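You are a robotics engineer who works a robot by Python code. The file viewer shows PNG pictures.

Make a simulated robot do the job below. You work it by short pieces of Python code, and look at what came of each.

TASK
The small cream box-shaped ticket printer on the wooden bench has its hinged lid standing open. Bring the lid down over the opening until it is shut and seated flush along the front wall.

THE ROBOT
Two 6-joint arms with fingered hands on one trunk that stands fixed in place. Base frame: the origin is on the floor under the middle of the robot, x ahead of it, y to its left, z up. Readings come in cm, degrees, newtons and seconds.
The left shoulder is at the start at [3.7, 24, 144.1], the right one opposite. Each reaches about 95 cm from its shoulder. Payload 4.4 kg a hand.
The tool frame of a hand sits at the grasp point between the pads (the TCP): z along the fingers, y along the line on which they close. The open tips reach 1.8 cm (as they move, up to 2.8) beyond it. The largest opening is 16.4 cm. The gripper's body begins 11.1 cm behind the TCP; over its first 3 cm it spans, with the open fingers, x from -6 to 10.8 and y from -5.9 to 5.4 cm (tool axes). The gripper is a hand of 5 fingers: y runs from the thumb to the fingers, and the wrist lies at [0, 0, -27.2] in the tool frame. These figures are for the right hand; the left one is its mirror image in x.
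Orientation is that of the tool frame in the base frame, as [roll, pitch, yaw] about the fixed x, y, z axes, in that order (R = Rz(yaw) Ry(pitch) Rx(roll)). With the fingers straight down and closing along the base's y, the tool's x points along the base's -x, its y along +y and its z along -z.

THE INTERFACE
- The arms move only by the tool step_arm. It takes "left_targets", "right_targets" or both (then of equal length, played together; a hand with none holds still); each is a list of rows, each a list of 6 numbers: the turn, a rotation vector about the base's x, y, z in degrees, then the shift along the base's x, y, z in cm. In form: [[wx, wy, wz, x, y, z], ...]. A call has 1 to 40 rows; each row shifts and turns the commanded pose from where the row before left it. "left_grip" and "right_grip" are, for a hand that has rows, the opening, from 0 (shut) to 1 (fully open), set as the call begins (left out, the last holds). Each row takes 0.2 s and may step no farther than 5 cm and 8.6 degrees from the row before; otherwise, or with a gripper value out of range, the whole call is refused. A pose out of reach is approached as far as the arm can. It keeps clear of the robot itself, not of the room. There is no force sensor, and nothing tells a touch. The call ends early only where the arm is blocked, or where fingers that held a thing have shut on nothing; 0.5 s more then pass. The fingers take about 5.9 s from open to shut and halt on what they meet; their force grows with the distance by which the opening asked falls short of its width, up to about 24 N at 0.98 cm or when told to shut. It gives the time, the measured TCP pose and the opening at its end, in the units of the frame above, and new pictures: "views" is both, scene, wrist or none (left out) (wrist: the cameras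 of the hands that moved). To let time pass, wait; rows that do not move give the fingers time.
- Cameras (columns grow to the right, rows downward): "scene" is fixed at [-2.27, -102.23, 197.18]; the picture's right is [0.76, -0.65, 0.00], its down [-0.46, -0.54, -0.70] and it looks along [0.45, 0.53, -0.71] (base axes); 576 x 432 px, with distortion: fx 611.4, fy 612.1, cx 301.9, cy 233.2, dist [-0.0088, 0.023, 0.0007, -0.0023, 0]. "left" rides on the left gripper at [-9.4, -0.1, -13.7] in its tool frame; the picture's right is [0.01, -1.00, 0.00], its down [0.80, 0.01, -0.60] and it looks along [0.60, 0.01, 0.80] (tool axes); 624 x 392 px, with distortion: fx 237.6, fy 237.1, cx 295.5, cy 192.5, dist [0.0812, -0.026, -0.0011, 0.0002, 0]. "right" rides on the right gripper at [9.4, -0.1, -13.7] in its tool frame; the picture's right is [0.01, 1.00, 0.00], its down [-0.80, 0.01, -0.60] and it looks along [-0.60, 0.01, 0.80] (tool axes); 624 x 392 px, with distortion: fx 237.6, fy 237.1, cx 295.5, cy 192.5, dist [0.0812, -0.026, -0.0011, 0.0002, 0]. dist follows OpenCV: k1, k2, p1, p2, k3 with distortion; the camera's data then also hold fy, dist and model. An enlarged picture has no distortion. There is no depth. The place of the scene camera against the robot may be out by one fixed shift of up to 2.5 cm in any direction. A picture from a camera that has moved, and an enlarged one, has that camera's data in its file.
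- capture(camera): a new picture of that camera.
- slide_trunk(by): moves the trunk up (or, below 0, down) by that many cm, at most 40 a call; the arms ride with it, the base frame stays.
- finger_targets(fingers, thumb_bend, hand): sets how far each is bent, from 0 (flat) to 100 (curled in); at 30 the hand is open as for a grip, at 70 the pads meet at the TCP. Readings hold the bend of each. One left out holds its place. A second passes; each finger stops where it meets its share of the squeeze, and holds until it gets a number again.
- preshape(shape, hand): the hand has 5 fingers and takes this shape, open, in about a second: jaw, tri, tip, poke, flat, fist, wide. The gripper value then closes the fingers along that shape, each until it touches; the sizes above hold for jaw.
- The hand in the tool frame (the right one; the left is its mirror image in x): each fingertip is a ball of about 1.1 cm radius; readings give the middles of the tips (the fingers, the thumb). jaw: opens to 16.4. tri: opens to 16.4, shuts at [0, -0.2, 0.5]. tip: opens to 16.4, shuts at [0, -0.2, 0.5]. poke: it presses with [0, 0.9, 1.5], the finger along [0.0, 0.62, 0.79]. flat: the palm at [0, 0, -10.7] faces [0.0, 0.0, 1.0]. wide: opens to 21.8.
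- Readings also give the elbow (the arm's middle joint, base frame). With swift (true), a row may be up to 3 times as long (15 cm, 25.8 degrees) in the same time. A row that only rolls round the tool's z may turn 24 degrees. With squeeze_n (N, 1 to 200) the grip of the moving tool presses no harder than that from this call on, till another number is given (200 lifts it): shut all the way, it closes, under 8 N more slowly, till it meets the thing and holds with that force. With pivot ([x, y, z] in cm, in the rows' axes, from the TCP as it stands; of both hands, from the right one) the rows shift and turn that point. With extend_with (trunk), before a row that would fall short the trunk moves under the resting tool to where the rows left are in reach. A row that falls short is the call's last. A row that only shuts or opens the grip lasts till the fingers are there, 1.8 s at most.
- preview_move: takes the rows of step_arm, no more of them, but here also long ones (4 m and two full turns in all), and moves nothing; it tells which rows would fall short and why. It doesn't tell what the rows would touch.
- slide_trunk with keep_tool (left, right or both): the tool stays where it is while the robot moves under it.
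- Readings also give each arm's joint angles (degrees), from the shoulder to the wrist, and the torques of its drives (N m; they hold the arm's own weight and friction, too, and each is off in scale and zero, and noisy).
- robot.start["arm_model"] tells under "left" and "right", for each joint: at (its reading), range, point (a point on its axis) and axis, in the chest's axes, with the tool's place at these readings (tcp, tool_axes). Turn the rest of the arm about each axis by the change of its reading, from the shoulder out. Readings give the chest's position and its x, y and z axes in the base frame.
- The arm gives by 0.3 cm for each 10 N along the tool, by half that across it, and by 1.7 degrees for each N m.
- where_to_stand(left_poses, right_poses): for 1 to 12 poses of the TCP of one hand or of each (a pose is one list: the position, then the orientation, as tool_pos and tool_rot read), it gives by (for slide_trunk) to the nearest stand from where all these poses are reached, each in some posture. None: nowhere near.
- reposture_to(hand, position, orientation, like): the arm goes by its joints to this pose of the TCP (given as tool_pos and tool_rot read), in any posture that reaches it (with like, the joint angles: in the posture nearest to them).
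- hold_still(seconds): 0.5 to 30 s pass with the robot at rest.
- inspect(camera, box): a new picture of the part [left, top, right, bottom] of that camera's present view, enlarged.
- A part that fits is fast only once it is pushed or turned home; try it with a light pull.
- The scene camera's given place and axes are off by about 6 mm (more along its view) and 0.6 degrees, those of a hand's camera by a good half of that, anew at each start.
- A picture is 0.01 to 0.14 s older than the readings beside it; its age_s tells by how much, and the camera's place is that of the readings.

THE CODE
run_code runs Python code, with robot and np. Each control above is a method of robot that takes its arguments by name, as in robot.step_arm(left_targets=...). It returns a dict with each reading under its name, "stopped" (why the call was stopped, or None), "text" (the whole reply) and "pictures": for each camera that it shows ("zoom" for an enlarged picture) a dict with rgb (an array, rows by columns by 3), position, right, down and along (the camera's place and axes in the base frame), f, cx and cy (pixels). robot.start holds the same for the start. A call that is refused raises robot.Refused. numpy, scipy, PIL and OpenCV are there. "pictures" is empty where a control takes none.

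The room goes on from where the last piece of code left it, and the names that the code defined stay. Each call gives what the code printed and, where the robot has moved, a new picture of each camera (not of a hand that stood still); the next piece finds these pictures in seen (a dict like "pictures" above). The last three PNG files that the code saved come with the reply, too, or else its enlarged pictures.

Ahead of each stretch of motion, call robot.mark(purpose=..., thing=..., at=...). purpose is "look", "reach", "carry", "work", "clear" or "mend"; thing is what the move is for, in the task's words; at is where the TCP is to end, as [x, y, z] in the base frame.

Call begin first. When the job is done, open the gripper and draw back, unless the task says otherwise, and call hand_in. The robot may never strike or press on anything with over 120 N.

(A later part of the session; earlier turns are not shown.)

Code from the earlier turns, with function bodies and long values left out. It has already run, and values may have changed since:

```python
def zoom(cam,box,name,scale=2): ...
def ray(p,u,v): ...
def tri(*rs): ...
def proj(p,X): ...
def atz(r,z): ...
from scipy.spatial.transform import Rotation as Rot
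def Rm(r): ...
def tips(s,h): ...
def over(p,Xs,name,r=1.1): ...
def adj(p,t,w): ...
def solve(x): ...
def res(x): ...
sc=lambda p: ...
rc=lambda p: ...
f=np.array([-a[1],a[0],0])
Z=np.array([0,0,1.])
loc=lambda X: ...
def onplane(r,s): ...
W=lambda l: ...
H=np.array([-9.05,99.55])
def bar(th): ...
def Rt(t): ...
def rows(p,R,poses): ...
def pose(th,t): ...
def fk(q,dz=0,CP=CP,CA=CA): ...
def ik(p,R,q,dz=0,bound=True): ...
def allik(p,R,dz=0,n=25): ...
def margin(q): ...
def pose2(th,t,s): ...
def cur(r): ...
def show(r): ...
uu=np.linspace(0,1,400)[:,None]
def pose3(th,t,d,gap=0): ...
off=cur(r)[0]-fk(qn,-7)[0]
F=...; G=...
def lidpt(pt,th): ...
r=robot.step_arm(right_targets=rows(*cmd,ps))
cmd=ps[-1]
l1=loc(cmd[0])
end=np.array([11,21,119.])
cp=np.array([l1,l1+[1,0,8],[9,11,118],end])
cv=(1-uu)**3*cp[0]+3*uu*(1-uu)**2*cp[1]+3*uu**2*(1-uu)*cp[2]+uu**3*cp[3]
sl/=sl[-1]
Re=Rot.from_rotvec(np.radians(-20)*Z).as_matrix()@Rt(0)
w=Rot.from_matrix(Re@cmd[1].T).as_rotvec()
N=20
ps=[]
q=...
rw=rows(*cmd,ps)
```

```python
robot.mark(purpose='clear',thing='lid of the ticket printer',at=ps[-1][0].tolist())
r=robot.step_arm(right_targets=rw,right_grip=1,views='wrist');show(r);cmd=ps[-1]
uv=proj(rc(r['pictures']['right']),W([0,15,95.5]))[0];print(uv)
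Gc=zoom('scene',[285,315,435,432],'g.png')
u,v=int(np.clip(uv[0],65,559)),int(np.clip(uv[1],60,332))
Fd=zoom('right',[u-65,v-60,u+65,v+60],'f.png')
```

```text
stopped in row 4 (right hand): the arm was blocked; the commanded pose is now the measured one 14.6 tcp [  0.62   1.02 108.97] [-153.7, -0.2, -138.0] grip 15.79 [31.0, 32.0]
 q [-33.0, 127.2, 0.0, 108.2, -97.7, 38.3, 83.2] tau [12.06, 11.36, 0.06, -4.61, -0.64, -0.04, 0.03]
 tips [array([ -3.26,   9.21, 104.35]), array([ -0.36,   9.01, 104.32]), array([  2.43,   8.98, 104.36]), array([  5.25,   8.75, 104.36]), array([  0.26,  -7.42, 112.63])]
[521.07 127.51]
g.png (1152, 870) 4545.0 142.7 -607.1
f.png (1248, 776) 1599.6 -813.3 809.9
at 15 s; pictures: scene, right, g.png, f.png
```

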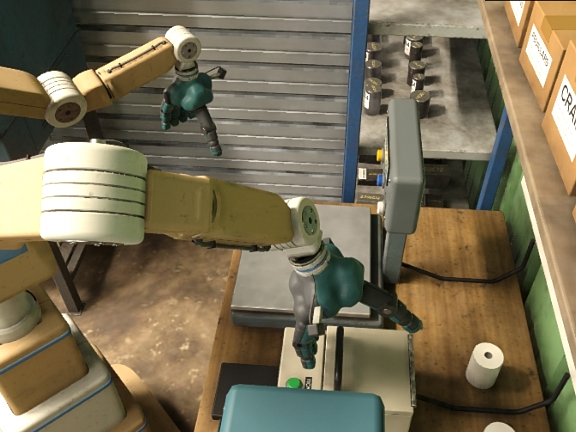

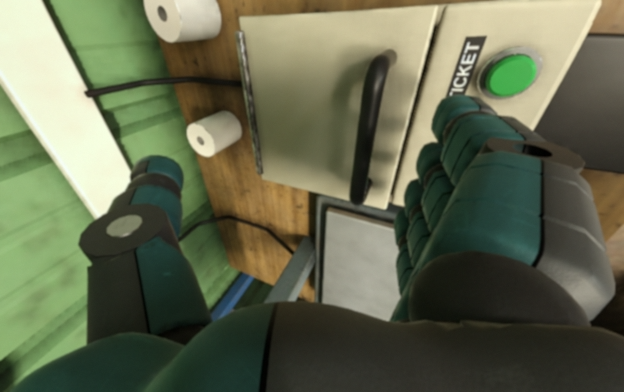

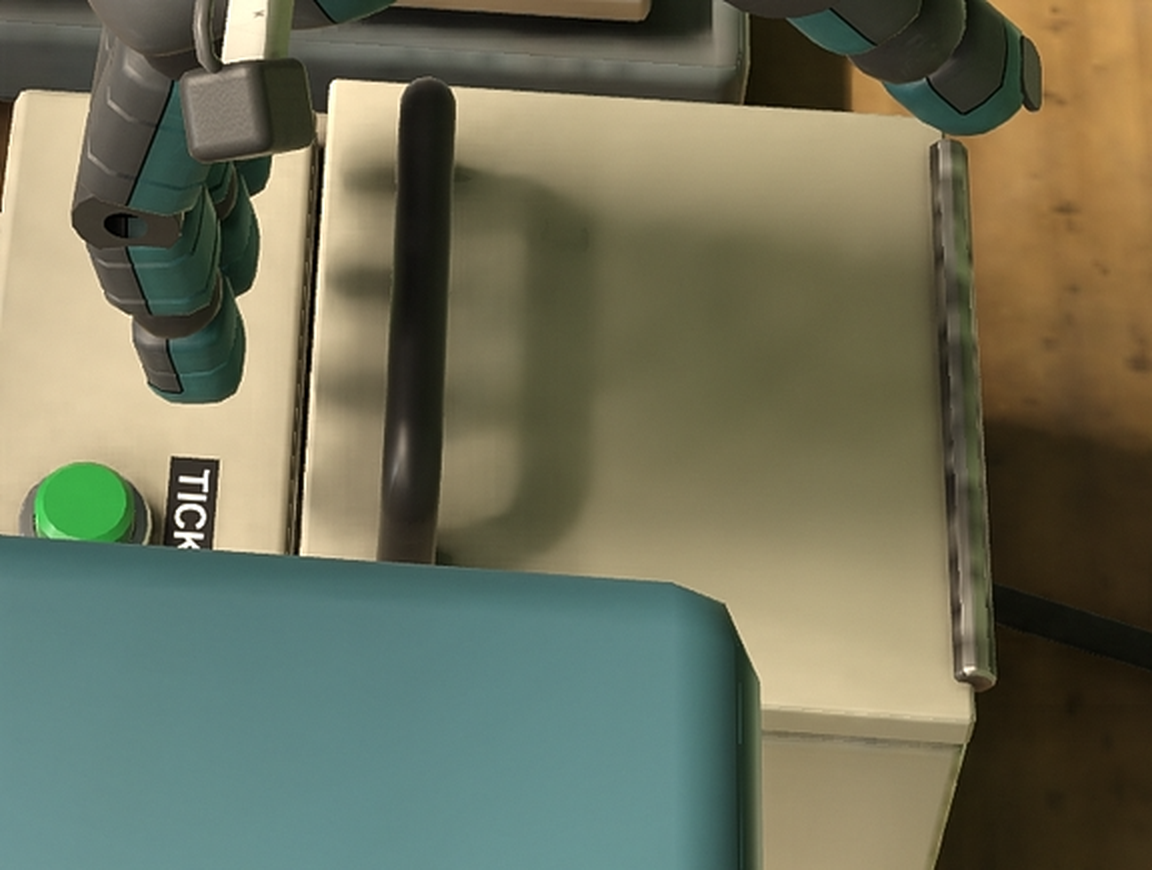

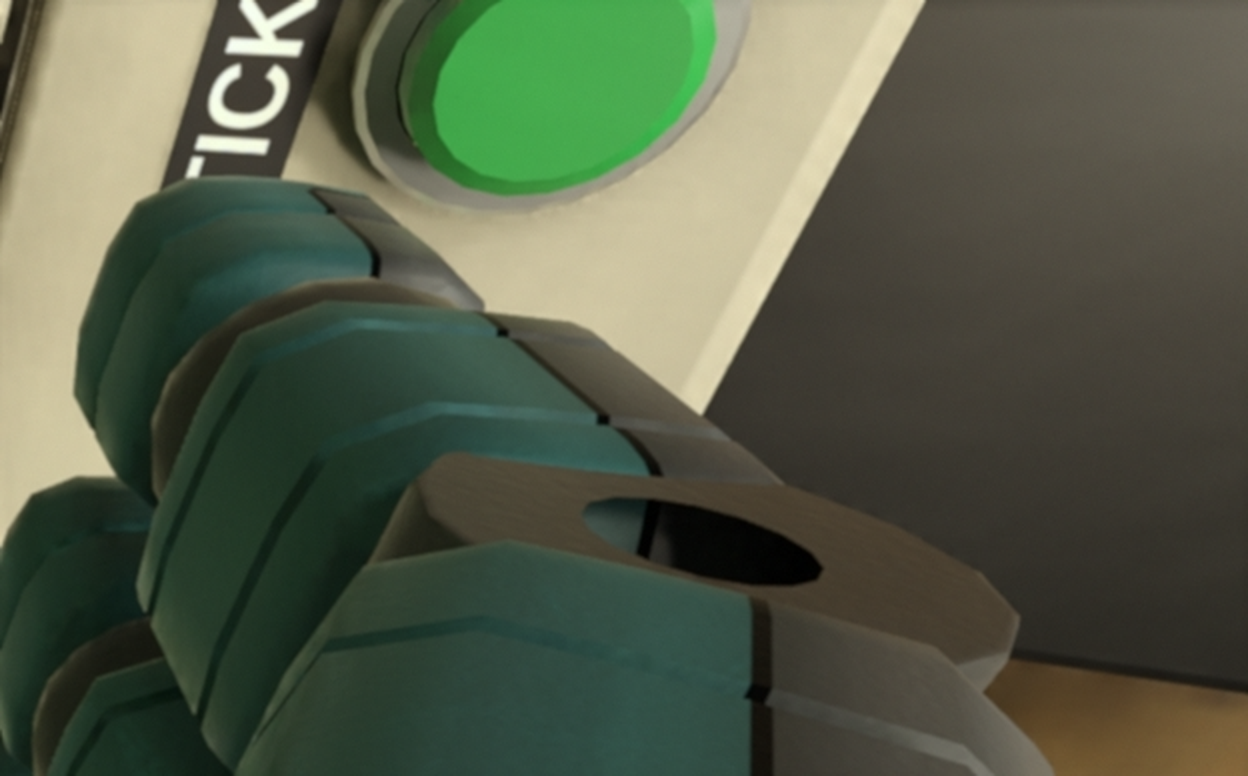

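```python
cmd=cur(r);l1=loc(cmd[0])
cp=np.array([l1,l1+[.5,0,7],[9,11,119],end])
cv=(1-uu)**3*cp[0]+3*uu*(1-uu)**2*cp[1]+3*uu**2*(1-uu)*cp[2]+uu**3*cp[3]
sl=np.r_[0,np.cumsum(np.linalg.norm(np.diff(cv,axis=0),axis=1))];sl/=sl[-1]
w=Rot.from_matrix(Re@cmd[1].T).as_rotvec();N=14;ps=[]
for i in range(1,N+1):
    u=i/N;s=u*u*(3-2*u)
    ps.append((W([np.interp(s,sl,cv[:,k]) for k in range(3)]),Rot.from_rotvec(w*s*(2-s)).as_matrix()@cmd[1]))
rw=rows(*cmd,ps);pv=robot.preview_move(right_targets=rw)['text'];print(pv)
if 'would fall short' not in pv:
    robot.mark(purpose='clear',thing='lid of the ticket printer',at=ps[-1][0].tolist())
    r=robot.step_arm(right_targets=rw,views='wrist');show(r);cmd=ps[-1]
    uv=proj(rc(r['pictures']['right']),W([0,12,96.5]))[0];print(uv)
    Gc=zoom('scene',[265,315,425,432],'g.png')
    u,v=int(np.clip(uv[0],70,554)),int(np.clip(uv[1],65,327))
    Fd=zoom('right',[u-70,v-65,u+70,v+65],'f.png')
```

```text
every row is in reach
right fingertips at the last pose, as now bent (base frame): [[29.7, -33.9, 118.5], [32.4, -32.7, 118.5], [34.9, -31.5, 118.5], [37.5, -30.3, 118.5], [41.4, -48.8, 118.7]]
None 18.4 tcp [ 11.16  21.01 119.04] [-180.0, -0.1, -155.2] grip 15.59 [32.0, 32.0]
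 q [-12.6, 141.8, 0.0, 119.0, -46.4, 55.8, 82.7] tau [10.47, 8.38, 0.1, -6.31, 0.19, 0.18, 0.01]
 tips [array([ 10.24,  30.77, 118.34]), array([ 12.93,  29.81, 118.34]), array([ 15.54,  28.99, 118.33]), array([ 18.29,  27.82, 118.37]), array([  8.  ,  12.38, 118.76])]
[195.96  24.99]
g.png (1152, 870) 4394.0 265.1 -572.3
f.png (1248, 776) 1479.8 1227.7 1152.3
at 18 s; pictures: scene, right, g.png, f.png
```

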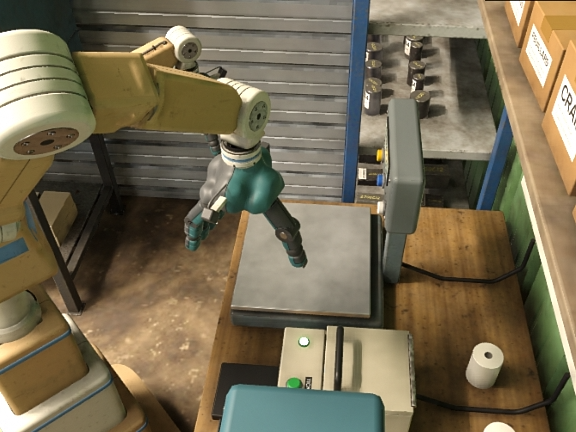

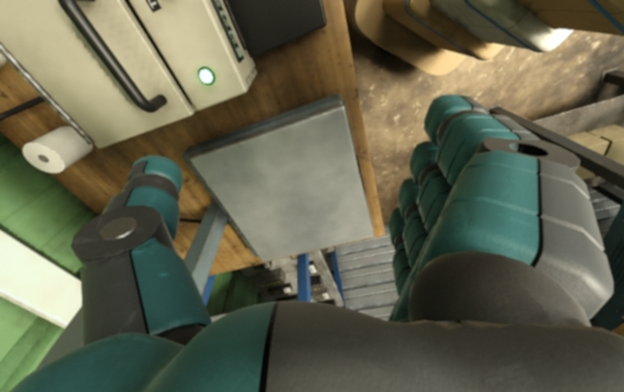

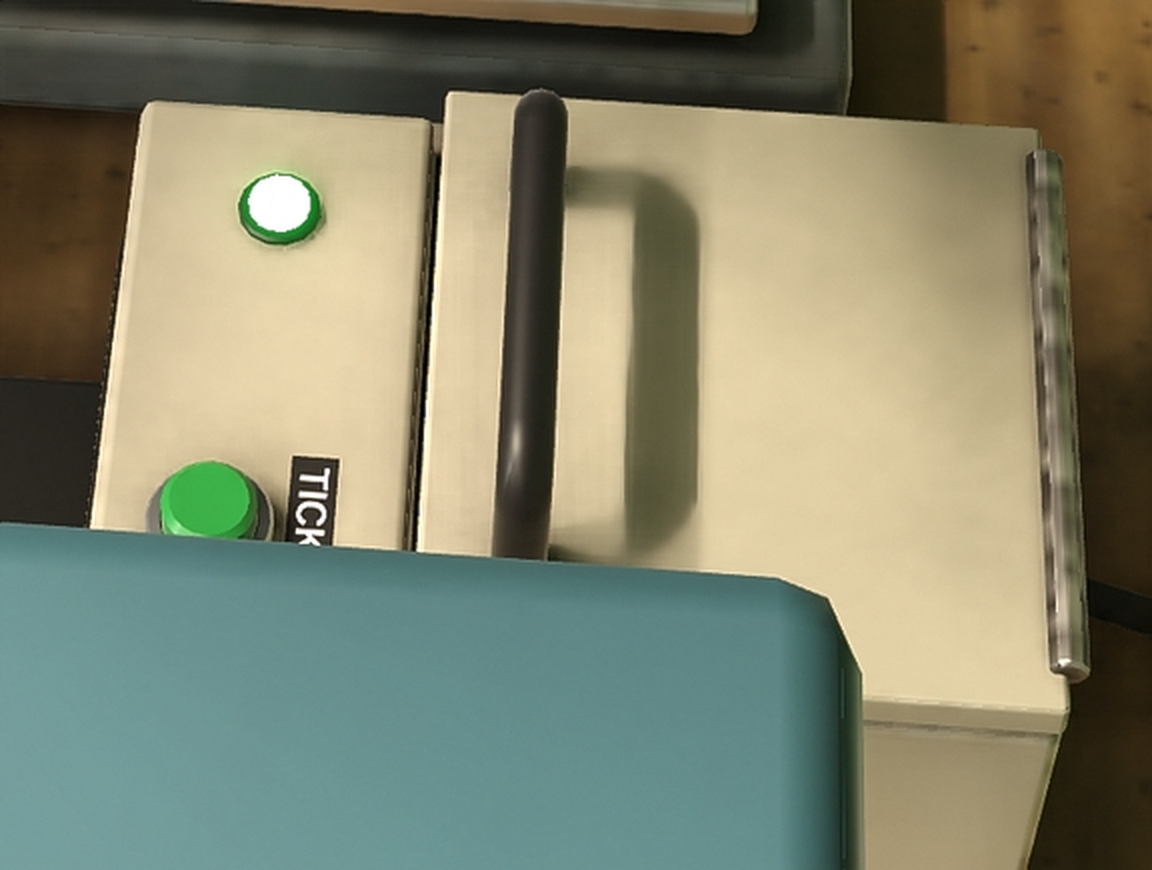

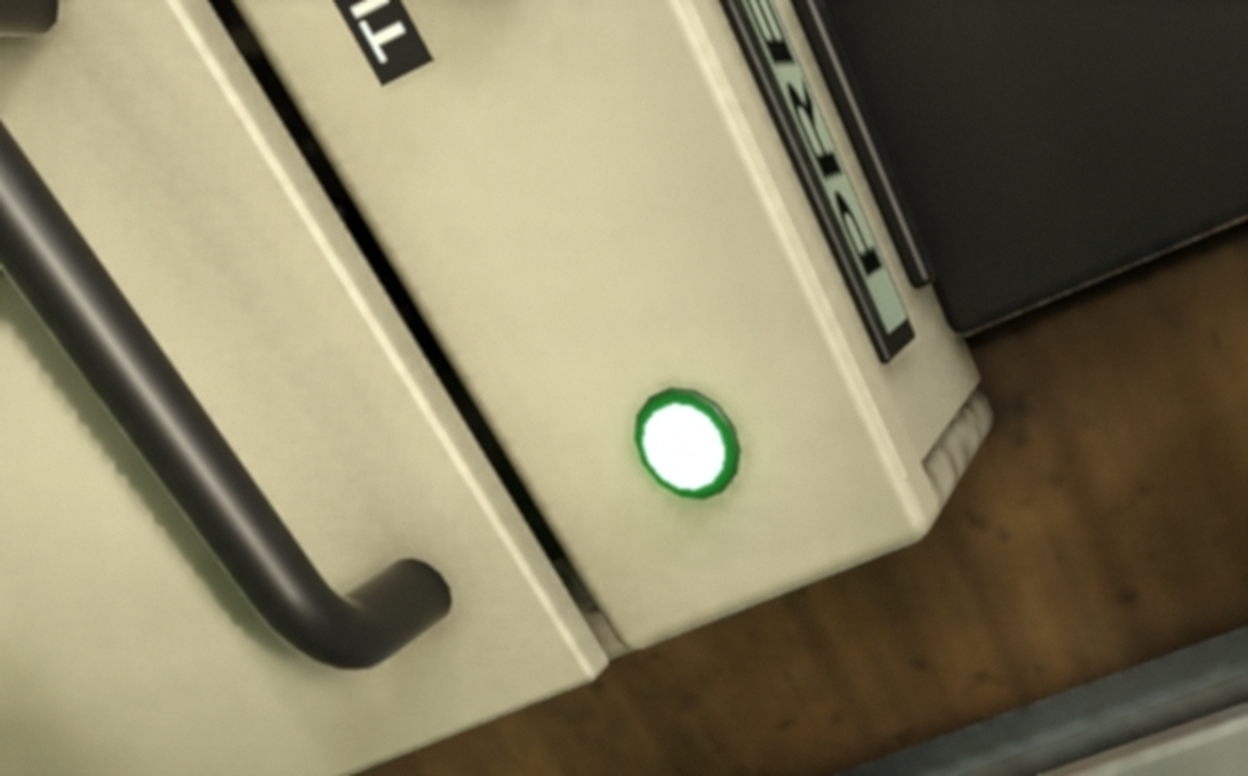

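Request:
hand_in()

```text
Handed in.
```

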